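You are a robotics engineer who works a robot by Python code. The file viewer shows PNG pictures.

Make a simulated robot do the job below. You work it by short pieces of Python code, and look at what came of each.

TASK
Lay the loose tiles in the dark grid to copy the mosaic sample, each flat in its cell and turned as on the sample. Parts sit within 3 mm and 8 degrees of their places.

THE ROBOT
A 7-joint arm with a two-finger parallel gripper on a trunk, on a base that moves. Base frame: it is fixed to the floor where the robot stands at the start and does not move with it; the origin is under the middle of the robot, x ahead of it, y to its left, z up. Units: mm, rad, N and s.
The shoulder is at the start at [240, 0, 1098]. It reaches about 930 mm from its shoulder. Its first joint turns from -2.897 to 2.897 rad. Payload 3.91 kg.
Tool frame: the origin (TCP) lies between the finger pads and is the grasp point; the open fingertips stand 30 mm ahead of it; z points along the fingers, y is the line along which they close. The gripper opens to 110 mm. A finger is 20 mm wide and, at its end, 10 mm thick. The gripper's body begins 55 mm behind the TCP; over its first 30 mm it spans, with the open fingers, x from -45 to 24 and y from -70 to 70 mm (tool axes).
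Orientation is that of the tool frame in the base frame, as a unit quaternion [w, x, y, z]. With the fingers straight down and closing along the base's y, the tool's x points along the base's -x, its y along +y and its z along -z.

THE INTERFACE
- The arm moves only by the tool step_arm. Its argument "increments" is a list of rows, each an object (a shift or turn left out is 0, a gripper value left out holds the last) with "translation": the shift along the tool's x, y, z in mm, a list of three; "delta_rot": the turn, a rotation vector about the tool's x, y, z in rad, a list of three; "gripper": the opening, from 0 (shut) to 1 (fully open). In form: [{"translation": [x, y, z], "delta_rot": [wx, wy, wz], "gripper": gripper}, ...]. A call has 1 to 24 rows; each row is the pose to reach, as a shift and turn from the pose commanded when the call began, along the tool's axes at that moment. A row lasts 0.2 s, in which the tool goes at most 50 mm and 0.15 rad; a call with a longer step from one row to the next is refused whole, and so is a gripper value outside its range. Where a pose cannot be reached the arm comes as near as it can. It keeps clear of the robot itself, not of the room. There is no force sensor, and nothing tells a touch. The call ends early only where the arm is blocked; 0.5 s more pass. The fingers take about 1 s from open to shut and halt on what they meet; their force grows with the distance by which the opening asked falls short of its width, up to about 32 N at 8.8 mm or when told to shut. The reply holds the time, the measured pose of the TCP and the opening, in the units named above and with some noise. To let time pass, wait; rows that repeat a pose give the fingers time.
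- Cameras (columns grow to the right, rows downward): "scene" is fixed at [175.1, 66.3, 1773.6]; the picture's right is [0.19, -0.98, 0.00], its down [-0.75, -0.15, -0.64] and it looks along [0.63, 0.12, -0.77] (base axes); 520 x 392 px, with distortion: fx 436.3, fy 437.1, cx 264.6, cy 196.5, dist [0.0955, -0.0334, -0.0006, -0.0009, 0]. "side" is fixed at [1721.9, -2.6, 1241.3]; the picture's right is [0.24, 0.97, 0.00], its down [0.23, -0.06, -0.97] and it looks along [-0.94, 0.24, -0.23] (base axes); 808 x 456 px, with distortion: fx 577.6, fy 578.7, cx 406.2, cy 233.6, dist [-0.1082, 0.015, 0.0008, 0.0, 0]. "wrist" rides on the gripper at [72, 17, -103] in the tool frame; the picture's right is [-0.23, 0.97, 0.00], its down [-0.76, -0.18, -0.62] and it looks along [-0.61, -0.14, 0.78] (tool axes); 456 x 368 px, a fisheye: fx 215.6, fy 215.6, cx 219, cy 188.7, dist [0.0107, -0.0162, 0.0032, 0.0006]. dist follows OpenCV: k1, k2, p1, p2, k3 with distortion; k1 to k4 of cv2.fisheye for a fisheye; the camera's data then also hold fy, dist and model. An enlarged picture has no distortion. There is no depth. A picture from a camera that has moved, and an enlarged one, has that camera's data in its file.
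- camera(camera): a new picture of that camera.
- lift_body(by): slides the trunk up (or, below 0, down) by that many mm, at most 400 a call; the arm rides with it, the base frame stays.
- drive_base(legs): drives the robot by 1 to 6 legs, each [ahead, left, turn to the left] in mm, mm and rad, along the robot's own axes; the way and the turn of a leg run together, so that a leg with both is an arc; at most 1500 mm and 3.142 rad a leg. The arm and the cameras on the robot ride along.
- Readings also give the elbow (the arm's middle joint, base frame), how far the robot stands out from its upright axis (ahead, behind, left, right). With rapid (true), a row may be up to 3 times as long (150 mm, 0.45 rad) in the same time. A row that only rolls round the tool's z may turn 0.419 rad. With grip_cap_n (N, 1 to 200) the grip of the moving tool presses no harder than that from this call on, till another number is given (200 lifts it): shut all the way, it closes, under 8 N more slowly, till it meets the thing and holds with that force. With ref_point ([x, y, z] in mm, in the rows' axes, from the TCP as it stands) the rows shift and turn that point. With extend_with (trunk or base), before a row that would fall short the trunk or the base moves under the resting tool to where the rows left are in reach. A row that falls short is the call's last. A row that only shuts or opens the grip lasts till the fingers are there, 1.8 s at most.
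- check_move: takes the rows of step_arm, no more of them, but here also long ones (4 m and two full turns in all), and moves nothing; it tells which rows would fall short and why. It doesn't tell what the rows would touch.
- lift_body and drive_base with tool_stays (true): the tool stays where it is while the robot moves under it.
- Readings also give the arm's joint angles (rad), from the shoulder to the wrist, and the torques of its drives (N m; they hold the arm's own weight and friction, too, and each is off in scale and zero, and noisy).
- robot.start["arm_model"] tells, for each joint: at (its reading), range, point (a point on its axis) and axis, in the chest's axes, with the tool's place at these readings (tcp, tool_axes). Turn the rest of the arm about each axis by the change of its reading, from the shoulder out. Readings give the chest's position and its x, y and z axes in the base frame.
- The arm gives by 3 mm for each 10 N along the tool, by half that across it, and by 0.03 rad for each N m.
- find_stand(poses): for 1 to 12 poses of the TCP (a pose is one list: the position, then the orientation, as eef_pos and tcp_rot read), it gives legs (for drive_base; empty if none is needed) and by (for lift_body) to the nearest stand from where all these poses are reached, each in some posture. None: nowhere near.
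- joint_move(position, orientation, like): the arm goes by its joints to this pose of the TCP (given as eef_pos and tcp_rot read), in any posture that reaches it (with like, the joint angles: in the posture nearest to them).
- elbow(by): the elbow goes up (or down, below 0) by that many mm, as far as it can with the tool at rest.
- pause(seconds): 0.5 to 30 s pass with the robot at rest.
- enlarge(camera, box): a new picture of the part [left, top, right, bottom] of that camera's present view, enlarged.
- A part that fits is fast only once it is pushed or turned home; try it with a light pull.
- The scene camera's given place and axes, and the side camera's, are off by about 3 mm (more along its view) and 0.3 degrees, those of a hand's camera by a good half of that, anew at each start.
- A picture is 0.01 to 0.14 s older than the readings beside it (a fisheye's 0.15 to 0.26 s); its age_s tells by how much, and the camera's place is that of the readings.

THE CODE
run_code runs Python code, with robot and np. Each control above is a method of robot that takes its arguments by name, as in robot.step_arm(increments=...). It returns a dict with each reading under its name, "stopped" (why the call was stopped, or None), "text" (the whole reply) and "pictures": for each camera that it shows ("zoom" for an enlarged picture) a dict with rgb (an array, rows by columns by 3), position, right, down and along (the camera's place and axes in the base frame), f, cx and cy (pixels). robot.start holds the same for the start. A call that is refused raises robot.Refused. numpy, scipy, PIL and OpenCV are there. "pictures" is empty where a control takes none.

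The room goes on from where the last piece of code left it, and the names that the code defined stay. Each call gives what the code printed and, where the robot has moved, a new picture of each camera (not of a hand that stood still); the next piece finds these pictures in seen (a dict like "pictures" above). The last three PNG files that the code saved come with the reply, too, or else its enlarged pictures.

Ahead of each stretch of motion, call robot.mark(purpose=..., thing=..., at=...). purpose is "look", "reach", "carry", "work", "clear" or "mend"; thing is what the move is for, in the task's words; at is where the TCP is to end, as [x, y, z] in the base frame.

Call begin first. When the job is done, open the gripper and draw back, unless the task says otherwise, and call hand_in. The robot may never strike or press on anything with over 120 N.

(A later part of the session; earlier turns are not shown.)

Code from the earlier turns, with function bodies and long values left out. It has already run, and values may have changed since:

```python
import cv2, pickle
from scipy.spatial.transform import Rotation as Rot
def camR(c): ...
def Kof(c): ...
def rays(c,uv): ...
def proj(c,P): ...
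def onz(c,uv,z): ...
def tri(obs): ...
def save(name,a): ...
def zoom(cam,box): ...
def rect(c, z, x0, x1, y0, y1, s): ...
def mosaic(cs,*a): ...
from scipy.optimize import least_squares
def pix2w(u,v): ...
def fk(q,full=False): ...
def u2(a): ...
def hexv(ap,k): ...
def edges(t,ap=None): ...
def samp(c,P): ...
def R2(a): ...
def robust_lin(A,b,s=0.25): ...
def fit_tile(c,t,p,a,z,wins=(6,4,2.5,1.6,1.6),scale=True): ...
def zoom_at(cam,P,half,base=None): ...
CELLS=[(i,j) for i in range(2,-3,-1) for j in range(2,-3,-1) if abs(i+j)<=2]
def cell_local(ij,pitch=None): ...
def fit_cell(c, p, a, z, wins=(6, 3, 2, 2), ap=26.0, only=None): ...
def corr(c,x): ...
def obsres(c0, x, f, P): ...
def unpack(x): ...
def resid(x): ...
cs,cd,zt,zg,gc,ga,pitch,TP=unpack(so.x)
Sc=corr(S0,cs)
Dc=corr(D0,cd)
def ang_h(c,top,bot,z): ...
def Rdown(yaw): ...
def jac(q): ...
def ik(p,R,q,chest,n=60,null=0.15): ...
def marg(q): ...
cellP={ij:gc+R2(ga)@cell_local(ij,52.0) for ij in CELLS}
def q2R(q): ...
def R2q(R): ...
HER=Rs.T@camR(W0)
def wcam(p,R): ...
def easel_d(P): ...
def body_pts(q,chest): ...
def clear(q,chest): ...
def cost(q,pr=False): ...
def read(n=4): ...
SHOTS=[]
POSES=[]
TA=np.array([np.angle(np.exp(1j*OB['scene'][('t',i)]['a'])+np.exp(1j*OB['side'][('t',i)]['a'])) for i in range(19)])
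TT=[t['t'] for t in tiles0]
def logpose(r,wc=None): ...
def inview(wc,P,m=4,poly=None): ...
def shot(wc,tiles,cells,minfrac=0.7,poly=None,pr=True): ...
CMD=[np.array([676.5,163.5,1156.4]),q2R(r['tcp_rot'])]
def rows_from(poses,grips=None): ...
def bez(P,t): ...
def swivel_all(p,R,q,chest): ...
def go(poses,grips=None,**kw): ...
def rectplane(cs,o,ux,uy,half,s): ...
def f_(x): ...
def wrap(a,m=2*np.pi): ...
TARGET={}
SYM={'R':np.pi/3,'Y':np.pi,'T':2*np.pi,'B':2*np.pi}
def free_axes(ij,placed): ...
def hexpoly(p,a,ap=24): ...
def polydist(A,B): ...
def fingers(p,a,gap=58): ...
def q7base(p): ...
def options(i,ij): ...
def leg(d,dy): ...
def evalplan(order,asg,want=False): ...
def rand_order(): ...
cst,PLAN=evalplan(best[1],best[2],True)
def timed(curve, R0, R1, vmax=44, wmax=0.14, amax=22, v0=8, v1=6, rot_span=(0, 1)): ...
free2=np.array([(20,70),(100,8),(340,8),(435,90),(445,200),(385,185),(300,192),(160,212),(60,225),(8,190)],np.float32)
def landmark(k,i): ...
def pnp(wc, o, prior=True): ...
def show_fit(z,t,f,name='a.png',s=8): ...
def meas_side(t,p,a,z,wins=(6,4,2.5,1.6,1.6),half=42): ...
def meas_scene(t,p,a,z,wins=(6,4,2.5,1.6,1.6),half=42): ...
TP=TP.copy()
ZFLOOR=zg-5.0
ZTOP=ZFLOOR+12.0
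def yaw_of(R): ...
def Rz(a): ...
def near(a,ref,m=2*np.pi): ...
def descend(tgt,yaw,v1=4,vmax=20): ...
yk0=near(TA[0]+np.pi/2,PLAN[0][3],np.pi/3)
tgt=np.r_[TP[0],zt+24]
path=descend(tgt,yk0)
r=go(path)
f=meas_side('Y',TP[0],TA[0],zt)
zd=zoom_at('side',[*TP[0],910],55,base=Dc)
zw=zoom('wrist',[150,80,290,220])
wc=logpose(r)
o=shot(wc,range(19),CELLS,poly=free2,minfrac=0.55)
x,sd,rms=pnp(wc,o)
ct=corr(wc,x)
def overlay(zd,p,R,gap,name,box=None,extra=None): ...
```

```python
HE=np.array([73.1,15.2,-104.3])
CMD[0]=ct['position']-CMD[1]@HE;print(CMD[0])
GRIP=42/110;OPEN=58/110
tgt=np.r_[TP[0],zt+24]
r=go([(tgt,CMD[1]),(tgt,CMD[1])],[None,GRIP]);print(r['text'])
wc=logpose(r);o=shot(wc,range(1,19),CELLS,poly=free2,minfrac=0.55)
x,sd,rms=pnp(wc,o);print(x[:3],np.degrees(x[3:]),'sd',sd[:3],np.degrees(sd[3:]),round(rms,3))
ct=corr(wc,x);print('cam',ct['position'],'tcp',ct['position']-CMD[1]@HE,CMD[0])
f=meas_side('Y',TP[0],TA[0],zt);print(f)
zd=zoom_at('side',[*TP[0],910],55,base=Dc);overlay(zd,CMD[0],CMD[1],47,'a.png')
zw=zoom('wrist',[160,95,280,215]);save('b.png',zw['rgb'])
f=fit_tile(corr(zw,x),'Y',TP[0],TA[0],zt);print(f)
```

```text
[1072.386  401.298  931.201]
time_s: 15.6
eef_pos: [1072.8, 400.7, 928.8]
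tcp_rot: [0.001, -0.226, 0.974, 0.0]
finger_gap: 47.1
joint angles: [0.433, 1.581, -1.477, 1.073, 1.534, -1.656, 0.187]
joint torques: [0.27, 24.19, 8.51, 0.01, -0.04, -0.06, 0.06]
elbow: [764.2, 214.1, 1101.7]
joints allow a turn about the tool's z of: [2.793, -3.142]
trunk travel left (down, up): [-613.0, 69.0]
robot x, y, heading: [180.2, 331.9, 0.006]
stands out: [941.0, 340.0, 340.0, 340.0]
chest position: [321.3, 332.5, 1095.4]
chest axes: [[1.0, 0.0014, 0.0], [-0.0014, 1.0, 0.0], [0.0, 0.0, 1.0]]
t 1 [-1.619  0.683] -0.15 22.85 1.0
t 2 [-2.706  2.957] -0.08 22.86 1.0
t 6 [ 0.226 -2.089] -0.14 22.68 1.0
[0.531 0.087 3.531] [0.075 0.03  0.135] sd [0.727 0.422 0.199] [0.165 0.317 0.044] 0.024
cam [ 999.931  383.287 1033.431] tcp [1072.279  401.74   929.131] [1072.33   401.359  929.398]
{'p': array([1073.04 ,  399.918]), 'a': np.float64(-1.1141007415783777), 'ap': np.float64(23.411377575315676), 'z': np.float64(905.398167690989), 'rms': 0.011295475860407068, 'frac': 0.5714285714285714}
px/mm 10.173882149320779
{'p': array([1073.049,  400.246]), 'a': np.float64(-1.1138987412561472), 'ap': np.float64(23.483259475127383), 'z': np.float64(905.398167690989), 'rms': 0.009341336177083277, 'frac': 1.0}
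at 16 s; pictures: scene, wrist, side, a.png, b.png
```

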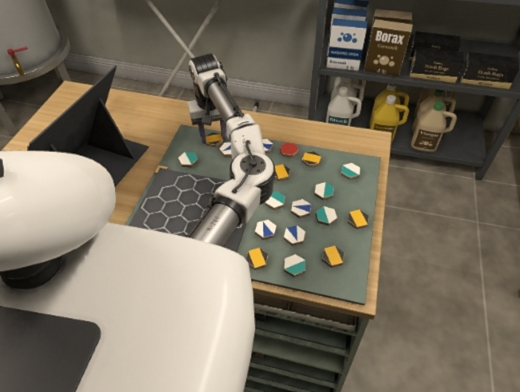

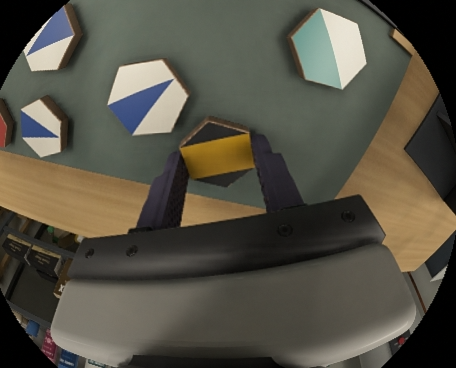

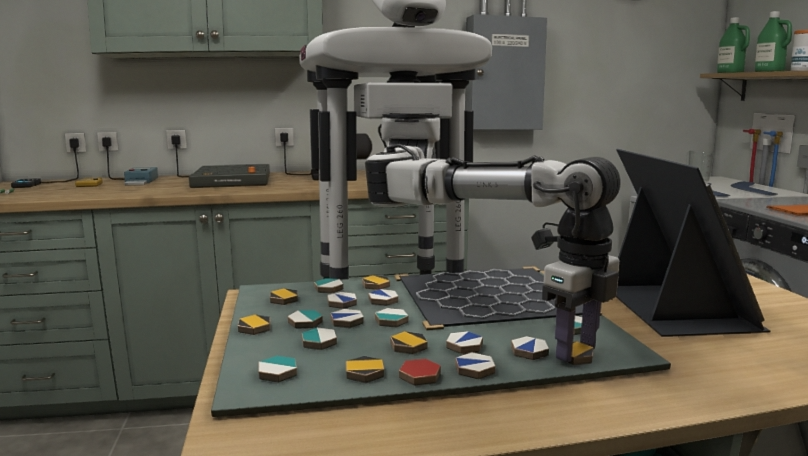

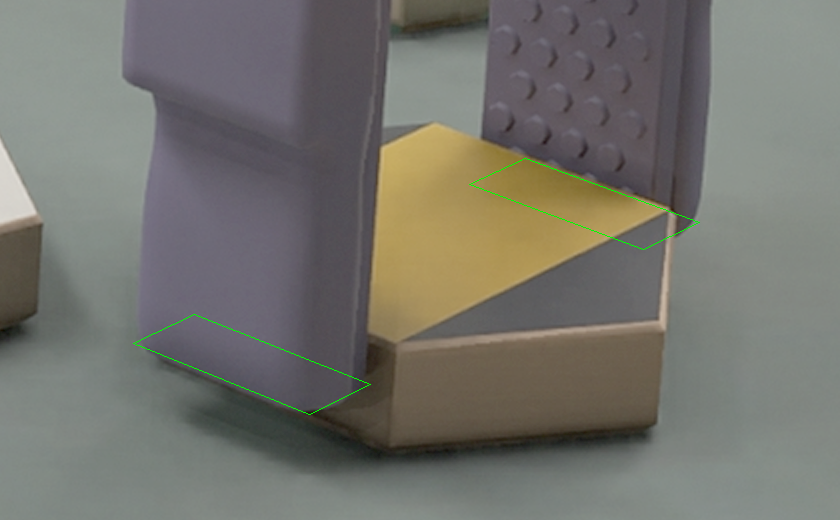

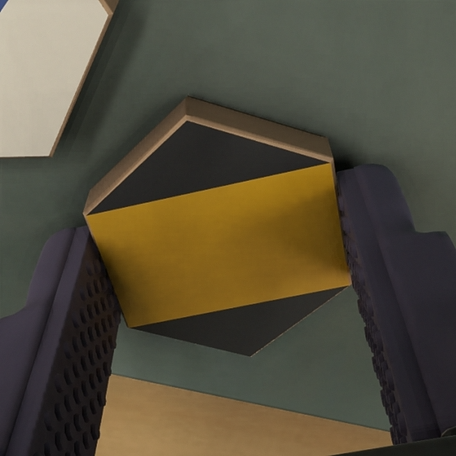

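```python
HE=np.array([73.1,17.1,-104.2])
LOOSE=set(range(19));PLACED={}   # cell -> dict(i,p,a)
def obstacles(skip=()):
    return [(hexpoly(TP[j],TA[j]),zt,TP[j]) for j in LOOSE if j not in skip]+[(hexpoly(v['p'],v['a']),ZTOP,v['p']) for v in PLACED.values()]
def path_clear(path,gap,held=None,depth=6.0):
    obs=obstacles(skip=(held,));worst=99;prev=(CMD[0],CMD[1])
    for p,R in path:
        for s in(0.25,0.5,0.75,1):
            pp=prev[0]+s*(p-prev[0]);y=yaw_of(prev[1])+s*wrap(yaw_of(R)-yaw_of(prev[1]))
            bodies=[(f,pp[2]-30) for f in fingers(pp[:2],y+np.pi/2,gap)]
            if held is not None: bodies.append((hexpoly(pp[:2],y+np.pi/2),pp[2]-30-12+depth))
            for P,top,c in obs:
                if np.linalg.norm(c-pp[:2])>90: continue
                for B,bot in bodies: worst=min(worst,max(polydist(B,P),bot-top))
        prev=(p,R)
    return worst
def transit(tgt,yaw,yaw_from,h0=55,h1=30):
    p0=CMD[0];u=np.array([0,0,1.])
    cur=[bez([p0,p0+u*h0*0.55,p0+u*h0,tgt+u*h1,tgt+u*h1*0.45,tgt],t) for t in np.linspace(0,1,240)]
    L=np.linalg.norm(np.diff(cur,axis=0),axis=1).sum()
    return timed(cur,CMD[1],np.array([0,0,yaw-near(yaw_of(CMD[1]),yaw_from)]),amax=24,v0=7,v1=7,rot_span=(16/L,1-5/L))
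def held_fit(wc,t,a_guess,depth=6.2):
    # the held tile, in the frame of the wrist picture as given
    Rt=camR(wc)@HER.T;P=wc['position']+Rt@(np.array([0,0,30-depth])-HE)
    z=zoom_at('wrist',P,34,base=wc);f=fit_tile(z,t,P[:2],a_guess,P[2],wins=(4,2.5,1.6,1.2,1.2))
    return f,z
APT={'Y':23.45,'T':23.36,'B':23.45,'R':23.42}
def visible_marks(wc,tcp,n=6,held=True):
    # landmarks whose whole outline is in the free part of the picture
    c=[];occ=np.array([(140,165),(165,140),(178,105),(225,100),(262,118),(292,128),(330,205),(125,235)],np.float32) if held else None
    items=[(('t',j),np.r_[TP[j],zt]) for j in LOOSE]+[(('c',ij),np.r_[cellP[ij],zg]) for ij in CELLS if ij not in PLACED]+[(('p',ij),np.r_[v['p'],ZTOP]) for ij,v in PLACED.items() if v.get('ok')]
    for key,P in items:
        uv=proj(wc,P+np.array([[0,0,0]]+[[*(20*u2(a)),0] for a in np.arange(6)*np.pi/3]))
        if ((P-wc['position'])@wc['along'])<20: continue
        ins=[cv2.pointPolygonTest(free2,(float(u),float(v)),True)>0 and (occ is None or cv2.pointPolygonTest(occ,(float(u),float(v)),True)<0) for u,v in uv]
        if sum(ins)>=6: c.append((np.linalg.norm(P[:2]-tcp[:2]),key,P))
    return [(k,P) for d,k,P in sorted(c,key=lambda s:s[0])][:n+4]
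def locate(wc,held_i=None,n=7,pr=False):
    o={};w0=corr(wc,np.array([0.4,0,2.6,0,0,0]))
    for key,P in visible_marks(w0,CMD[0],n,held_i is not None):
        if key==('t',held_i) or len(o)>=n: continue
        try: z=zoom_at('wrist',P,36,base=wc)
        except robot.Refused: continue
        Pg=wc['position']+(P-w0['position']);Pg=wc['position']+(Pg-wc['position']);zz=Pg[2]
        if key[0]=='c':
            only=[k for k in range(6) if not any(np.linalg.norm(v['p']-(P[:2]+52*u2(ga+np.pi/2+k*np.pi/3)))<10 for v in PLACED.values())]
            if len({k%3 for k in only})<2 or len(only)<3: continue
            A_=ga+np.pi/2;f=fit_cell(z,Pg[:2],A_,zz,wins=(4,2.5,2,2),only=only)
        else:
            t,A_=(TT[key[1]],TA[key[1]]) if key[0]=='t' else (TT[PLACED[key[1]]['i']],PLACED[key[1]]['a'])
            f=fit_tile(z,t,Pg[:2],A_,zz,wins=(4,2.5,1.6,1.6))
        if f and f['frac']>0.62: f['P']=P;f['A']=A_;o[key]=f
    def fr(x):
        r=[]
        for key,ob in o.items():
            r+=list(obsres(wc,x,ob,ob['P'])/0.12)+[wrap(ob['a']+x[5]-ob['A'],np.pi/3)/0.004]
            if 'ap' in ob:
                t=TT[key[1]] if key[0]=='t' else TT[PLACED[key[1]]['i']]
                r.append(((wc['position'][2]-ob['z'])*APT[t]/ob['ap']-(wc['position'][2]+x[2]-ob['P'][2]))/0.8)
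        return np.r_[r,(x[:3]-[0.4,0,2.6])/2.0,(x[3:]-[0.002,0.0005,0.0025])/0.003]
    s=least_squares(fr,np.array([0.4,0,2.6,0,0,0]),x_scale=[1,1,1,.01,.01,.01],loss='soft_l1')
    res={k:float(np.linalg.norm(obsres(wc,s.x,ob,ob['P']))) for k,ob in o.items()}
    if pr: print('  marks',{k:round(v,2) for k,v in res.items()},'x',s.x[:3],np.degrees(s.x[3:]))
    return s.x,res
def to_map(wc,x,f,t):
    v=(np.r_[f['p'],f['z']]-wc['position'])*APT[t]/f['ap']
    return wc['position']+x[:3]+Rot.from_rotvec(x[3:]).apply(v),f['a']+x[5]
CMD[0]=ct['position']-CMD[1]@HE
STEP=0;i,ij,k,yk,yp,dr=PLAN[STEP];LOOSE.discard(i)
HOVZ=ZTOP+8+6+30
hov=np.r_[cellP[ij],HOVZ];path=transit(hov,yp,yk);print(len(path),path_clear(path,48,held=i),robot.check_move(increments=rows_from(path))['text'])
for p,R in path: print(p.round(1),np.degrees(yaw_of(R)).round(1))
robot.mark(purpose='carry',thing='yellow tile',at=[*map(float,cellP[ij]),ZTOP+24])
r=go(path);print(r['eef_pos'],r['finger_gap'],r['time_s'])
wc=logpose(r);x,res=locate(wc,i,pr=True);f,z=held_fit(wc,TT[i],ga+TARGET[ij][1]);print(f)
Pt,at=to_map(wc,x,f,TT[i]);ct=corr(wc,x);tcp=ct['position']-CMD[1]@HE
print('tile',Pt,'err',Pt[:2]-cellP[ij],np.degrees(wrap(at-ga-TARGET[ij][1])),'tcp-cmd',tcp-CMD[0],'in hand',CMD[1].T@(Pt-tcp))
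print('side',meas_side(TT[i],Pt[:2],at,Pt[2]))
save('a.png',zoom_at('side',[*cellP[ij],920],55,base=Dc)['rgb']);save('b.png',z['rgb'])
```

```text
8 8.948763757311836 every row is in reach
[1070.4  400.7  945.5] -153.9
[1046.6  406.8  962.4] -149.8
[1005.6  417.4  971.4] -144.1
[963.5 428.2 974.7] -138.3
[921.4 439.  974.7] -132.6
[882.3 449.  971.2] -127.2
[857.  455.5 964.1] -123.7
[850.5 457.2 953.6] -122.6
[848.4, 454.2, 950.6] 47.1 17.7
  marks {('c', (0, 1)): 0.27, ('c', (2, -1)): 0.08, ('c', (0, 0)): 0.09, ('c', (-1, 2)): 0.08, ('c', (2, -2)): 0.05, ('t', 1): 0.15} x [ 1.415 -0.472  4.756] [ 0.046  0.022 -0.006]
{'p': array([847.669, 454.434]), 'a': np.float64(2.5802386884819444), 'ap': np.float64(23.46719649498274), 'z': np.float64(924.6352332311782), 'rms': 0.019749401611947107, 'frac': 1.0}
tile [849.001 454.02  929.506] err [-1.534 -3.136] 0.3814448459066197 tcp-cmd [-1.375 -3.011 -0.331] in hand [ 0.19   0.067 23.75 ]
side {'p': array([850.853, 453.44 ]), 'a': np.float64(2.57895783309644), 'ap': np.float64(23.379367322095057), 'z': np.float64(929.5063426161731), 'rms': 0.006473847123721559, 'frac': 0.5725806451612904}
at 18 s; pictures: scene, wrist, side, a.png, b.png
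```

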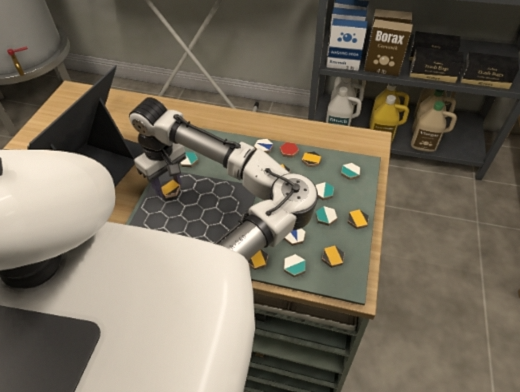

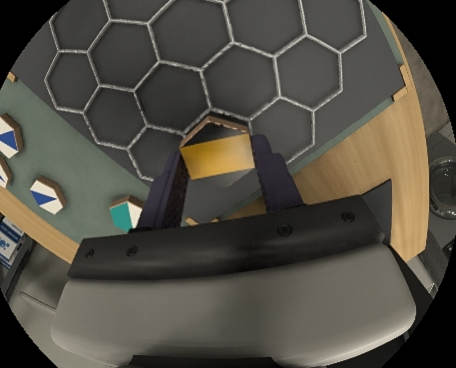

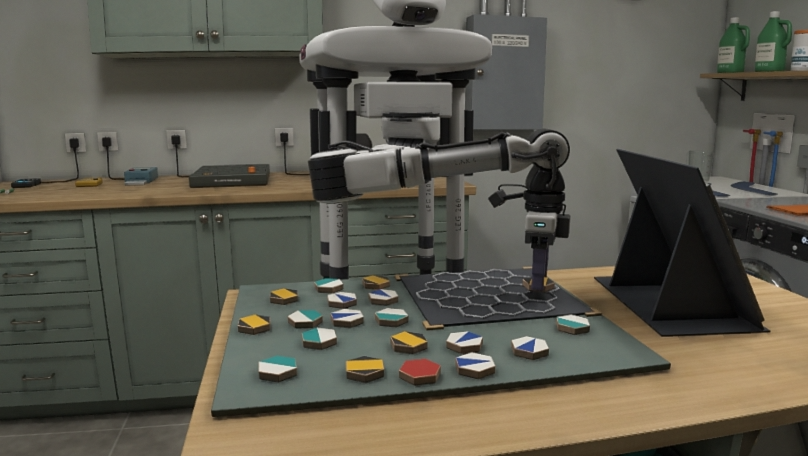

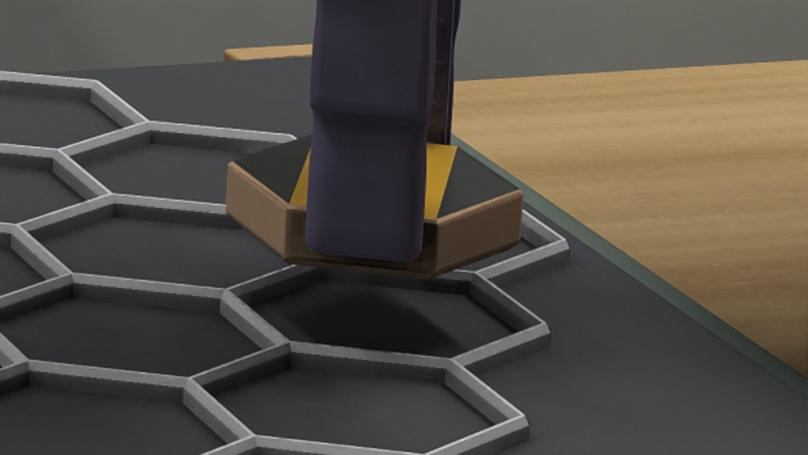

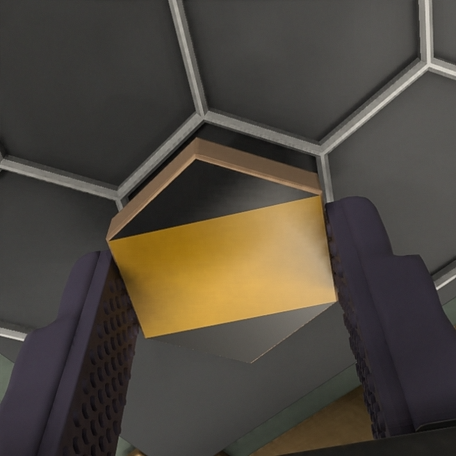

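```python
r=robot.pause(seconds=0.5);print(r['eef_pos'],r['tcp_rot'],r['time_s'])
def hover_measure(i,ij,r,depth=6.2,pr=True):
    wc=logpose(r);x,res=locate(wc,i,pr=pr);t=TT[i]
    aT=near(ga+TARGET[ij][1],TA[i]+wrap(yaw_of(CMD[1])-PICKYAW),SYM[t])
    f,z=held_fit(wc,t,aT,depth)
    Pt,at=to_map(wc,x,f,t);ct=corr(wc,x);tcp=ct['position']-CMD[1]@HE
    fs=meas_side(t,Pt[:2],at,Pt[2],wins=(3,2,1.6,1.6))
    if pr: print('  tile',Pt,'err',Pt[:2]-cellP[ij],np.degrees(wrap(at-aT)).round(2),'tcp-cmd',tcp-CMD[0],'in hand',CMD[1].T@(Pt-tcp),'frac',round(f['frac'],2),'side diff',None if fs is None else (fs['p']-Pt[:2],round(fs['frac'],2)))
    return dict(Pt=Pt,at=at,aT=aT,tcp=tcp,res=res,f=f,z=z,fs=fs,x=x)
PICKYAW=yk0
m=hover_measure(i,ij,r)
print(Rot.from_matrix(camR(corr(POSES and robot.camera(camera='wrist')['pictures']['wrist'],m['x']))@HER.T@CMD[1].T).as_rotvec())
for e,R,cp,CR in POSES: print(R.T@(cp-e),Rot.from_matrix(HER.T@R.T@CR).as_rotvec(),R[:,2],(CR@HER.T)[:,2])
print(CMD[1][:,2])
save('dummy.png',np.zeros((8,8,3)))
```

```text
[848.4, 454.3, 950.4] [0.0, -0.483, 0.876, -0.001] 18.2
  marks {('c', (0, 1)): 0.12, ('c', (2, -1)): 0.06, ('c', (0, 0)): 0.01, ('c', (-1, 2)): 0.04, ('c', (1, -1)): 0.02, ('c', (2, -2)): 0.08, ('t', 1): 0.09} x [ 1.69  -0.345  3.898] [0.071 0.17  0.081]
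  tile [848.884 454.474 928.432] err [-1.652 -2.681] 0.44 tcp-cmd [-1.1   -2.684 -1.29 ] in hand [ 0.294  0.466 23.866] frac 1.0 side diff (array([ 0.446, -0.235]), 0.56)
[0.001 0.004 0.006]
[  72.531   15.655 -102.1  ] [ 0. -0.  0.] [ 0.  0. -1.] [ 0.  0. -1.]
[  72.9   18.  -102.4] [0.002 0.001 0.002] [ 0.  0. -1.] [-0.001  0.002 -1.   ]
[  73.64    16.184 -104.154] [0.001 0.003 0.003] [ 0.542  0.035 -0.839] [ 0.542  0.039 -0.839]
[  72.726   16.197 -103.098] [-0.    -0.001 -0.001] [-0.     0.002 -1.   ] [ 0.     0.001 -1.   ]
[  73.412   15.013 -103.15 ] [0.    0.001 0.   ] [ 0.002  0.    -1.   ] [ 0.002  0.001 -1.   ]
[  72.967   17.685 -103.15 ] [ 0.    -0.     0.003] [ 0.002  0.    -1.   ] [ 0.001  0.002 -1.   ]
[  73.409   16.565 -101.251] [0.001 0.001 0.003] [ 0.002  0.    -1.   ] [-0.     0.003 -1.   ]
[  73.206   17.892 -102.022] [-0.     0.003  0.003] [ 0.002 -0.004 -1.   ] [-0.001 -0.    -1.   ]
[  73.023   18.124 -102.161] [0.    0.001 0.002] [ 0.001 -0.002 -1.   ] [-0.001 -0.    -1.   ]
[ 0.  0. -1.]
at 18 s; pictures: scene, wrist, side, dummy.png
```

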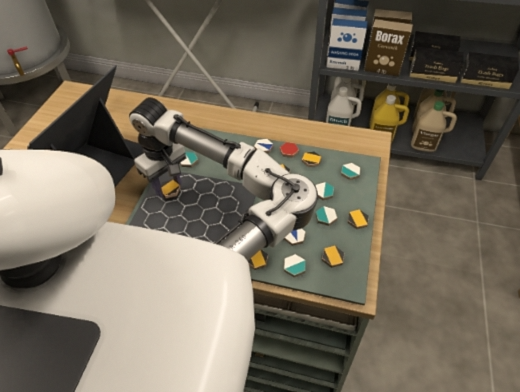

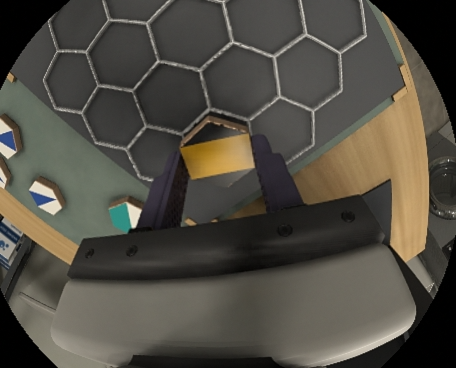

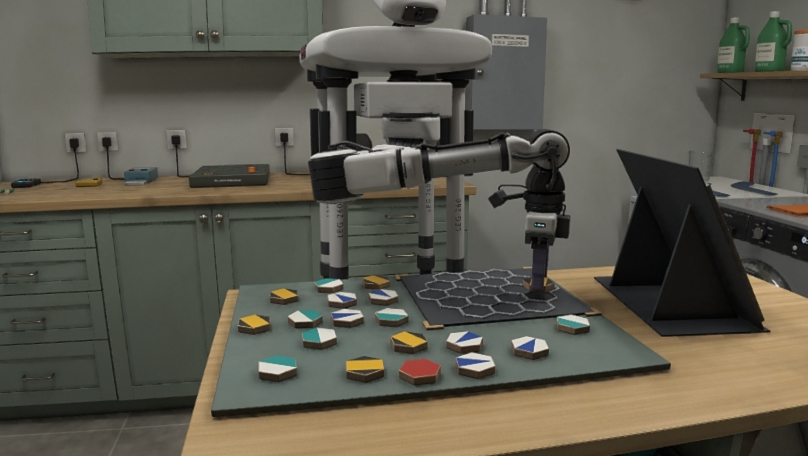

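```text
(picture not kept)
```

```python
def soften(path,d=1.0):
    # ease the last step so that the arm is at rest when the pictures are taken
    p1,R1=path[-1];p0=path[-2][0] if len(path)>1 else CMD[0];v=p0-p1;n=np.linalg.norm(v)
    return path[:-1]+[(p1+v/n*min(d,0.3*n),R1),(p1,R1)] if len(path)<24 else path
def lower(m,ij,above=0.2):
    dyaw=wrap(m['at']-m['aT']);y_old=yaw_of(CMD[1])
    CMD[1]=Rz(dyaw)@CMD[1];CMD[0]=m['tcp'].copy()
    off=m['Pt']-m['tcp'];tgt=np.r_[cellP[ij],ZTOP+above]-off
    return descend(tgt,y_old,v1=3,vmax=12)
path=lower(m,ij)
for p,R in path: print(p.round(1),np.degrees(yaw_of(R)).round(2))
r=go(path);print(r['eef_pos'],r['finger_gap'],r['time_s'])
m2=hover_measure(i,ij,r)
save('a.png',zoom_at('side',[*cellP[ij],908],45,base=Dc)['rgb']);save('b.png',m2['z']['rgb'])
```

```text
[850.9 456.8 947.7] -122.33
[851.1 457.1 938.4] -122.55
[851.1 457.2 933.7] -122.55
[849.6, 458.4, 933.4] 47.1 19.2
  marks {('c', (2, -1)): 0.04, ('c', (1, -1)): 0.03, ('c', (2, -2)): 0.07} x [ 0.479 -1.346  4.279] [0.113 0.026 0.201]
  tile [850.653 457.058 911.695] err [ 0.118 -0.097] 0.13 tcp-cmd [-0.762  0.318  1.825] in hand [ 0.17  -0.499 23.784] frac 1.0 side diff (array([ 2.626, -1.008]), 0.56)
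at 19 s; pictures: scene, wrist, side, a.png, b.png
```

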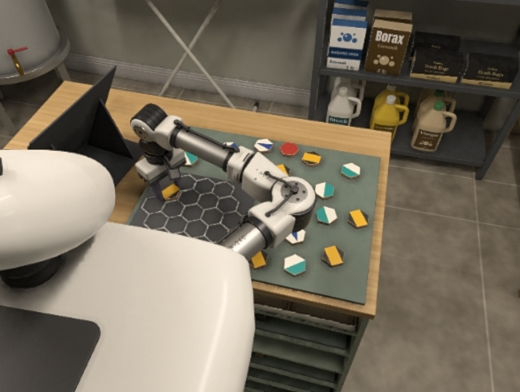

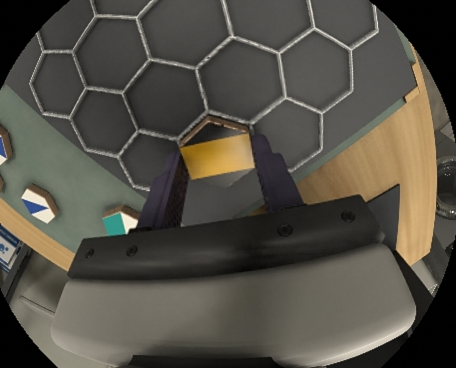

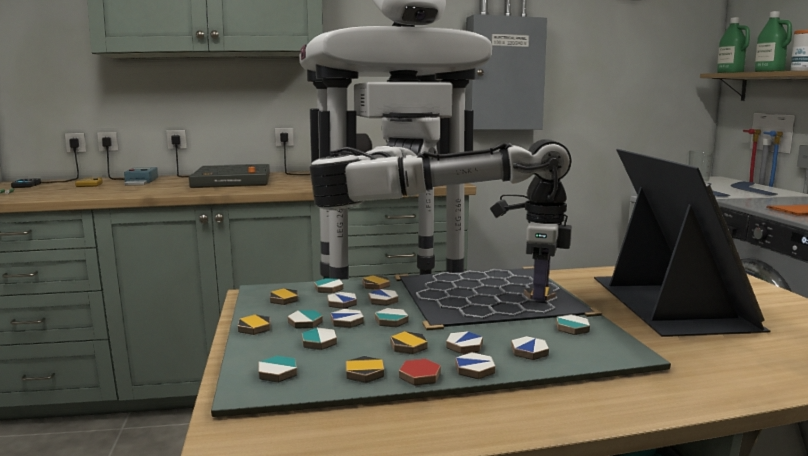

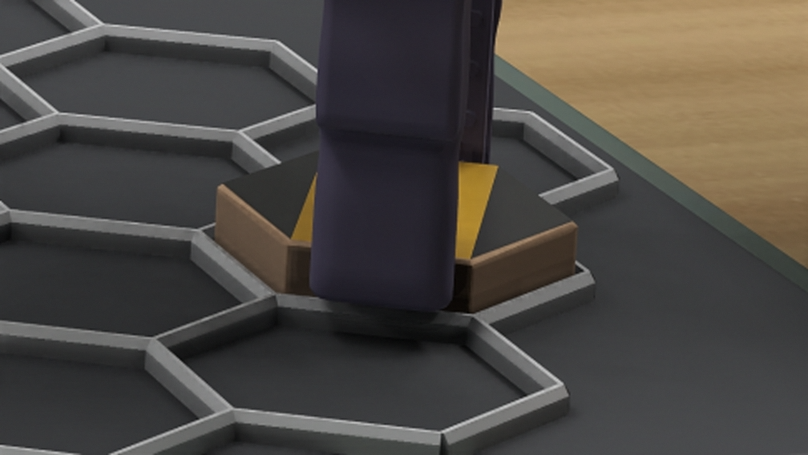

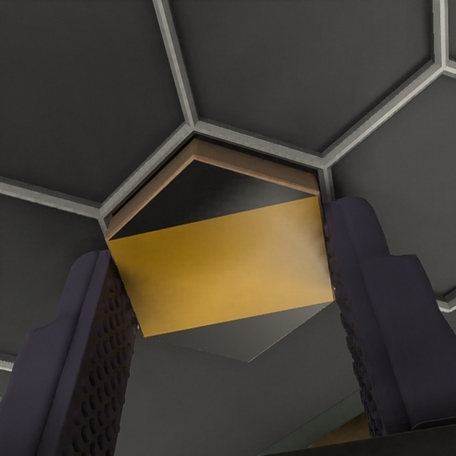

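```python
def check_placed(i,ij,aT,pr=True):
    t=TT[i];f=meas_side(t,cellP[ij],aT,ZTOP,wins=(5,3,2,1.6,1.6))
    if f is None: print('  no fit for',ij);PLACED[ij]=dict(i=i,p=cellP[ij].copy(),a=aT,ok=False);return None
    e=f['p']-cellP[ij];da=np.degrees(wrap(f['a']-aT));ok=np.linalg.norm(e)<1.6 and abs(da)<4 and f['frac']>0.4 and abs(f['ap']-23.38)<0.3
    PLACED[ij]=dict(i=i,p=f['p'] if ok else cellP[ij].copy(),a=f['a'] if ok else aT,ok=bool(ok and f['frac']>0.55),aT=aT)
    if pr: print('  placed',ij,t,'err',e,round(da,2),'ap',round(f['ap'],2),'frac',round(f['frac'],2),'rms',round(f['rms'],3),'OK' if ok else 'CHECK')
    return ok
NAME={'Y':'yellow tile','B':'blue tile','T':'teal tile','R':'red tile'}
PICKHOV=zt+30+16
def to_pick(step):
    i,ij,k,yk,yp,dr=PLAN[step];yprev=PLAN[step-1][4]
    yk=near(TA[i]+np.pi/2,yk,np.pi/3);hov=np.r_[TP[i],PICKHOV]
    path=soften(transit(hov,yk,yprev,h0=48,h1=24));c=path_clear(path,58)
    assert c>1.5,('clear',c)
    t=robot.check_move(increments=rows_from(path))['text'];assert t.startswith('every row'),t
    robot.mark(purpose='reach',thing=NAME[TT[i]],at=[*map(float,TP[i]),float(zt+24)])
    r=go(path);print('to pick',i,len(path),'rows, clear',round(c,1),r['time_s']);return r,yk
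def pick_measure(i,r):
    wc=logpose(r);x,res=locate(wc,None,pr=True);ct=corr(wc,x);tcp=ct['position']-CMD[1]@HE
    fs=meas_side(TT[i],TP[i],TA[i],zt)
    z=zoom_at('wrist',[*TP[i],zt],38,base=ct);fw=fit_tile(corr(z,x),TT[i],TP[i],TA[i],zt)
    dyaw=Rot.from_matrix(camR(ct)@HER.T@CMD[1].T).as_rotvec()
    print('  tcp-cmd',tcp-CMD[0],'reading-cmd',np.array(r['eef_pos'])-CMD[0],'rot',dyaw,'side',None if fs is None else(fs['p']-TP[i],round(fs['frac'],2)),'wrist',fw['p']-TP[i],round(fw['frac'],2))
    ok=np.linalg.norm(fw['p']-TP[i])<0.8 and fw['frac']>0.6 and (fs is None or fs['frac']<0.3 or np.linalg.norm(fs['p']-TP[i])<0.8) and (('t',i) in res or len(res)>=2)
    return dict(tcp=tcp,ok=ok,rot=dyaw,n=len(res))
robot.mark(purpose='clear',thing='yellow tile',at=[float(v) for v in CMD[0]])
r=go([(CMD[0],CMD[1])],[OPEN]);print(r['eef_pos'],r['finger_gap'],r['time_s'])
ok=check_placed(i,ij,m['aT'])
wc=logpose(r);x,res=locate(wc,i,pr=True);print('tcp-cmd',corr(wc,x)['position']-CMD[1]@HE-CMD[0])
if ok:
    r,PICKYAW=to_pick(1);check_placed(i,ij,m['aT']);pm=pick_measure(PLAN[1][0],r)
save('a.png',zoom_at('side',[*cellP[ij],908],45,base=Dc)['rgb'])
```

```text
[849.5, 458.4, 933.4] 58.0 19.9
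  placed (1, 1) Y err [-1.584  1.288] -0.16 ap 23.48 frac 0.51 rms 0.009 CHECK
  marks {('c', (0, 1)): 0.06, ('c', (2, -1)): 0.04, ('c', (-1, 2)): 0.05, ('c', (1, -1)): 0.05, ('c', (2, -2)): 0.03} x [ 0.739 -0.772  3.109] [0.127 0.104 0.073]
tcp-cmd [-0.503  0.892  0.655]
at 20 s; pictures: scene, wrist, side, a.png
```

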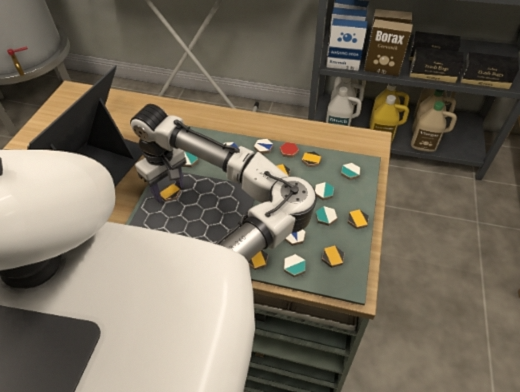

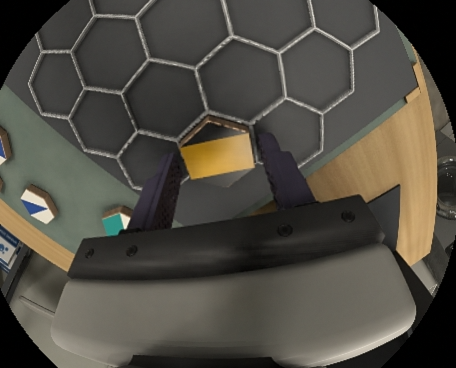

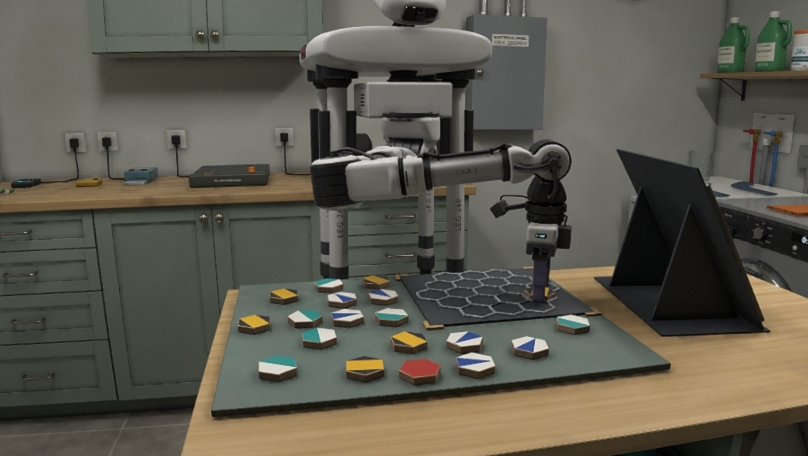

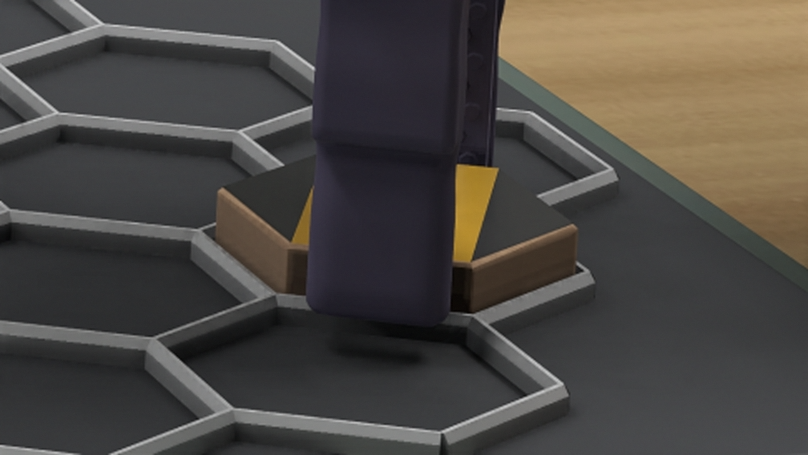

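```python
def tri_tile(t,p,a,z,extra=()):
    obs=[]
    for fn,C in((meas_side,Dc),(meas_scene,Sc)):
        f=fn(t,p,a,z,wins=(4,2.5,1.6,1.6))
        if f and f['frac']>0.4: obs.append((C['position'],f))
    obs+=list(extra)
    if len(obs)<2: return None
    A=np.zeros((3,3));b=np.zeros(3)
    for o_,f in obs:
        d=np.r_[f['p'],f['z']]-o_;d/=np.linalg.norm(d);M=np.eye(3)-np.outer(d,d);A+=M;b+=M@o_
    return np.linalg.solve(A,b),[(round(f['frac'],2),round(np.degrees(wrap(f['a']-a)),2),round(f['ap'],2)) for _,f in obs]
print(tri_tile('Y',cellP[ij],m['aT'],910.3),cellP[ij])
ct=corr(wc,x);fw=fit_tile(corr(zoom_at('wrist',[*cellP[ij],910],36,base=ct),x),'Y',cellP[ij],m['aT'],910.3);print(fw)
print(tri_tile('Y',cellP[ij],m['aT'],910.3,[(ct['position'],fw)]))
# plate thickness from the side view: its near-right corner, top and bottom
z=zoom_at('side',[900,240,897],25,base=Dc);save('a.png',z['rgb']);print(z['f'])
```

```text
(array([851.032, 457.347, 910.35 ]), [(0.51, np.float64(-0.16), np.float64(23.43)), (0.96, np.float64(-0.14), np.float64(23.44))]) [850.535 457.155]
{'p': array([850.901, 457.607]), 'a': np.float64(-0.5699699036896759), 'ap': np.float64(23.54893902159776), 'z': 910.3, 'rms': 0.029034999861239284, 'frac': 1.0}
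(array([850.94 , 457.438, 910.354]), [(0.51, np.float64(-0.16), np.float64(23.43)), (0.96, np.float64(-0.14), np.float64(23.44)), (1.0, np.float64(-0.11), np.float64(23.55))])
8270.6
at 20 s; pictures: a.png
```

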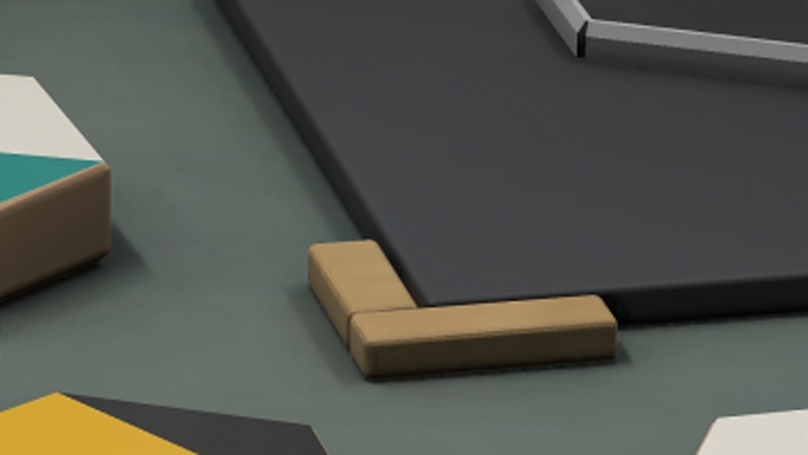

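```python
ZTOP=zt+5.0;ZFLOOR=ZTOP-12;HOVZ=ZTOP+8+6+30
check_placed(i,ij,m['aT'])
CMD[0]=corr(wc,x)['position']-CMD[1]@HE
r,PICKYAW=to_pick(1);check_placed(i,ij,m['aT']);pm=pick_measure(PLAN[1][0],r);print(pm)
save('a.png',zoom_at('side',[*cellP[ij],908],45,base=Dc)['rgb'])
```

```text
placed (1, 1) Y err [0.593 0.134] -0.15 ap 23.43 frac 0.51 rms 0.009 OK
to pick 7 10 rows, clear 4.1 22.1
  placed (1, 1) Y err [0.615 0.138] -0.2 ap 23.42 frac 1.0 rms 0.01 OK
  marks {('t', 7): 0.11, ('t', 2): 0.13, ('t', 8): 0.02, ('t', 3): 0.05} x [0.438 0.624 6.075] [ 0.1    0.081 -0.02 ]
  tcp-cmd [-0.33   1.111  3.076] reading-cmd [-0.508  0.091 -0.498] rot [ 0.005  0.005 -0.007] side (array([ 0.067, -0.005]), 0.82) wrist [ 0.011 -0.07 ] 1.0
{'tcp': array([1000.179,  265.22 ,  954.475]), 'ok': True, 'rot': array([ 0.005,  0.005, -0.007]), 'n': 4}
at 22 s; pictures: scene, wrist, side, a.png
```

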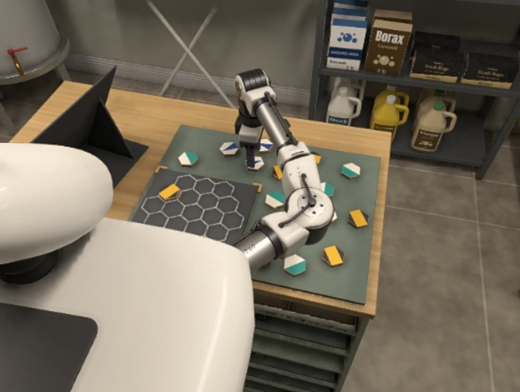

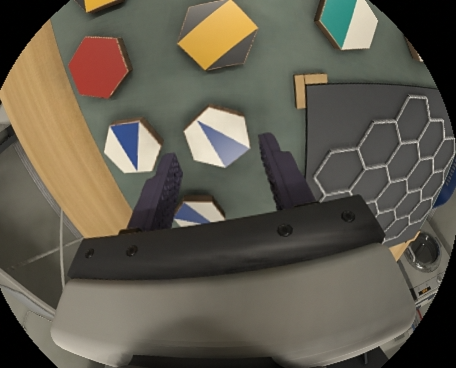

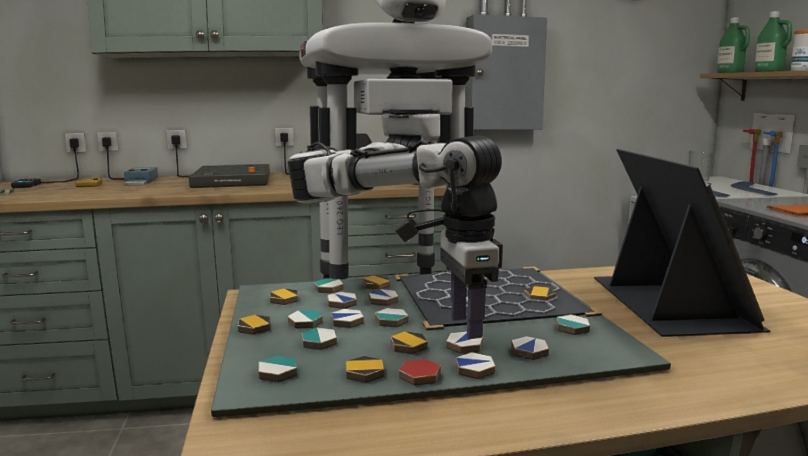

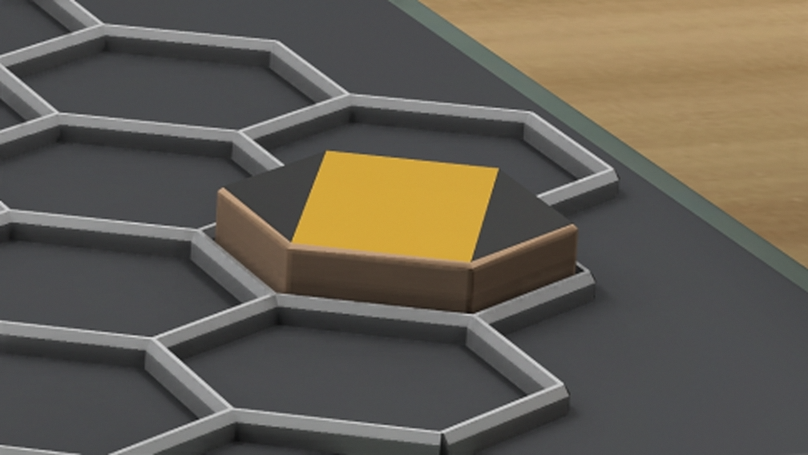

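```python
def soften2(path):
    p1,R1=path[-1];p0=path[-2][0];v=p0-p1;n=np.linalg.norm(v);v=v/n
    return path[:-1]+[(p1+v*min(2.5,0.25*n),R1),(p1+v*0.3,R1),(p1,R1)]
ZOFF=[1.0]
def do_pick(step,r,pm,depth=6.2):
    i=PLAN[step][0]
    zerr=0.5*(r['eef_pos'][2]+np.mean(ZOFF)-CMD[0][2])
    CMD[0]=np.r_[pm['tcp'][:2],CMD[0][2]+zerr]
    tgt=np.r_[TP[i],zt+30-depth-0.4];path=descend(tgt,PICKYAW,v1=4,vmax=14)
    c=path_clear(path,58);assert c>1.5,('clear',c)
    r=go(path+[path[-1]],[None]*len(path)+[GRIP]);print('grip',i,'gap',r['finger_gap'],'z',r['eef_pos'][2],r['time_s'])
    assert 45.5<r['finger_gap']<48.6
    LOOSE.discard(i);return r
def to_cell(step,depth=6.2,hz=None):
    i,ij,k,yk,yp,dr=PLAN[step]
    hov=np.r_[cellP[ij],hz or HOVZ]
    for h0,h1 in((55,26),(70,35),(85,45)):
        path=soften2(transit(hov,yp,yk,h0=h0,h1=h1));c=path_clear(path,48,held=i,depth=depth)
        if c>3.5: break
    assert c>3,('clear',c)
    t=robot.check_move(increments=rows_from(path))['text'];assert t.startswith('every row'),t
    robot.mark(purpose='carry',thing=NAME[TT[i]],at=[*map(float,cellP[ij]),float(ZTOP+30-depth)])
    r=go(path);print('to cell',ij,len(path),'rows, clear',round(c,1),'gap',r['finger_gap'],r['time_s'])
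    m=hover_measure(i,ij,r,depth);print('  reading-tcp',np.array(r['eef_pos'])-m['tcp']);return r,m
r=do_pick(1,r,pm);r,m=to_cell(1)
save('a.png',m['z']['rgb'])
```

```text
grip 7 gap 47.3 z 927.5 23.9
to cell (0, -1) 10 rows, clear 11.1 gap 47.3 26.0
  marks {('c', (0, -2)): 0.08, ('c', (-1, -1)): 0.2, ('c', (-2, 0)): 0.11, ('c', (-2, 1)): 0.05, ('t', 10): 0.19, ('t', 8): 0.1} x [ 1.669 -1.769  4.525] [0.138 0.125 0.204]
  tile [802.713 329.272 931.137] err [ 2.953 -0.016] 0.05 tcp-cmd [ 1.653 -1.341  0.627] in hand [-1.816 -0.382 23.888] frac 1.0 side diff (array([ 1.433, -0.607]), 0.6)
  reading-tcp [-0.714 -0.047 -0.625]
at 26 s; pictures: scene, wrist, side, a.png
```

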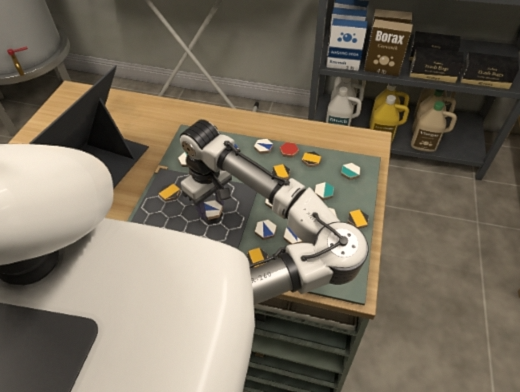

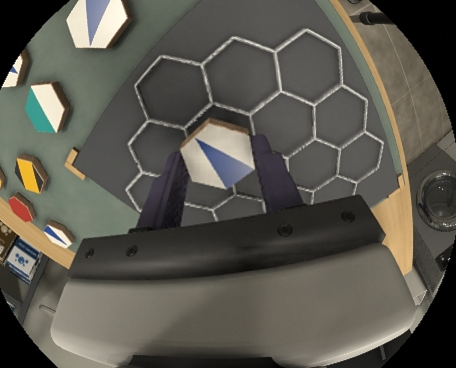

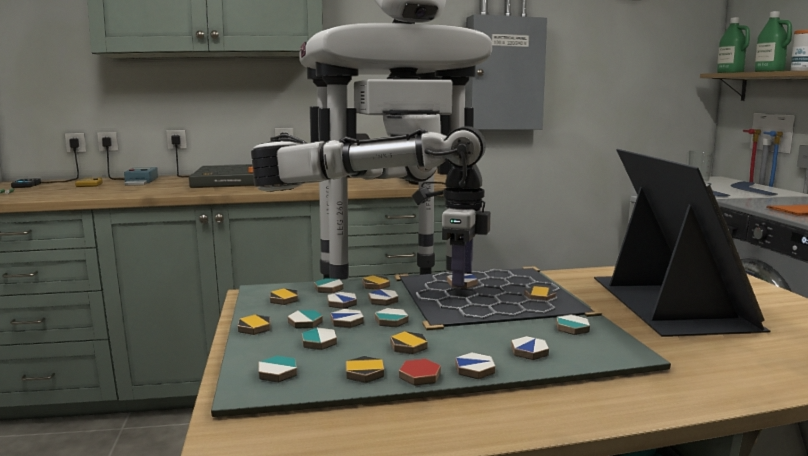

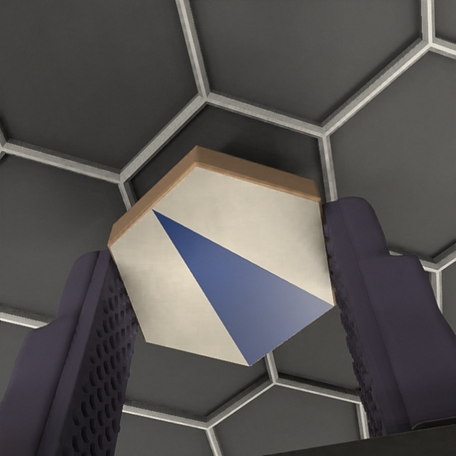

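```python
def hover_ok(m):
    fs=m['fs'];e=m['Pt'][:2]
    a=len(m['res'])>=3 and np.median(list(m['res'].values()))<0.25 and m['f']['frac']>0.7
    if fs is not None and fs['frac']>0.4:
        d=e-Dc['position'][:2];d/=np.linalg.norm(d);v=fs['p']-e
        a=a and abs(v[0]*d[1]-v[1]*d[0])<0.9 and abs(v@d)<3.5
    return a
def do_place(step,m,above=0.1):
    i,ij=PLAN[step][:2]
    path=lower(m,ij,above)
    c=path_clear(path,58);assert c>2,('clear',c)
    r=go(path);
    robot.mark(purpose='clear',thing=NAME[TT[i]],at=[float(v) for v in CMD[0]])
    r=go([(CMD[0],CMD[1])],[OPEN]);print('released',ij,'gap',r['finger_gap'],r['time_s'])
    ok=check_placed(i,ij,m['aT'])
    wc=logpose(r);x,res=locate(wc,i);tcp=corr(wc,x)['position']-CMD[1]@HE
    print('  tcp-cmd',tcp-CMD[0],len(res),'reading-tcp',np.array(r['eef_pos'])-tcp)
    if len(res)>=3: ZOFF.append(tcp[2]-r['eef_pos'][2]);CMD[0]=CMD[0]+0.5*(tcp-CMD[0])
    if not ok:
        ct=corr(wc,x);fw=fit_tile(corr(zoom_at('wrist',[*cellP[ij],ZTOP],36,base=ct),x),TT[i],cellP[ij],m['aT'],ZTOP,wins=(4,2.5,1.6,1.6))
        print('  wrist',fw['p']-cellP[ij],fw['ap'],fw['frac'],np.degrees(wrap(fw['a']-m['aT'])))
        ok=np.linalg.norm(fw['p']-cellP[ij])<1.3 and fw['frac']>0.8 and abs(fw['ap']-APT[TT[i]])<0.2
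    return r,ok
def cycle(step,m):
    # place step, fetch step+1 up to its hover
    global PICKYAW
    assert hover_ok(m),'hover measure doubtful'
    r,ok=do_place(step,m);assert ok,'seat doubtful'
    r,PICKYAW=to_pick(step+1)
    assert check_placed(PLAN[step][0],PLAN[step][1],m['aT']) or True
    pm=pick_measure(PLAN[step+1][0],r);assert pm['ok'],'pick doubtful'
    r=do_pick(step+1,r,pm);return to_cell(step+1)
r,m=cycle(1,m)
save('a.png',m['z']['rgb']);save('b.png',zoom_at('side',[*gc,908],130,base=Dc)['rgb'])
```

```text
released (0, -1) gap 58.1 27.7
  placed (0, -1) B err [-0.4   -0.347] -0.37 ap 23.38 frac 0.6 rms 0.051 OK
  tcp-cmd [-0.552 -0.151 -0.367] 4 reading-tcp [-0.109 -0.311 -1.819]
to pick 13 12 rows, clear 3.9 30.5
  placed (0, -1) B err [-0.357 -0.354] -0.25 ap 23.41 frac 1.0 rms 0.061 OK
  marks {('t', 13): 0.03, ('t', 5): 0.03} x [ 2.166 -0.855  3.484] [ 0.123  0.022 -0.05 ]
  tcp-cmd [ 0.359 -0.563  0.686] reading-cmd [-1.514  0.258  0.002] rot [ 0.003 -0.001 -0.003] side (array([ 0.026, -0.013]), 0.88) wrist [ 0.003 -0.024] 1.0
grip 13 gap 47.4 z 928.2 32.4
to cell (-1, -1) 13 rows, clear 8.2 gap 47.4 35.2
  marks {('t', 14): 0.02, ('t', 10): 0.02} x [ 1.163 -0.18   2.151] [0.104 0.019 0.093]
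  tile [753.241 304.833 930.127] err [-0.374 -0.485] 0.01 tcp-cmd [ 0.194  1.318 -1.647] in hand [ 1.825 -0.491 22.624] frac 1.0 side diff (array([-3.286,  1.289]), 0.46)
  reading-tcp [-1.608  0.064 -1.851]
at 35 s; pictures: scene, wrist, side, a.png, b.png
```

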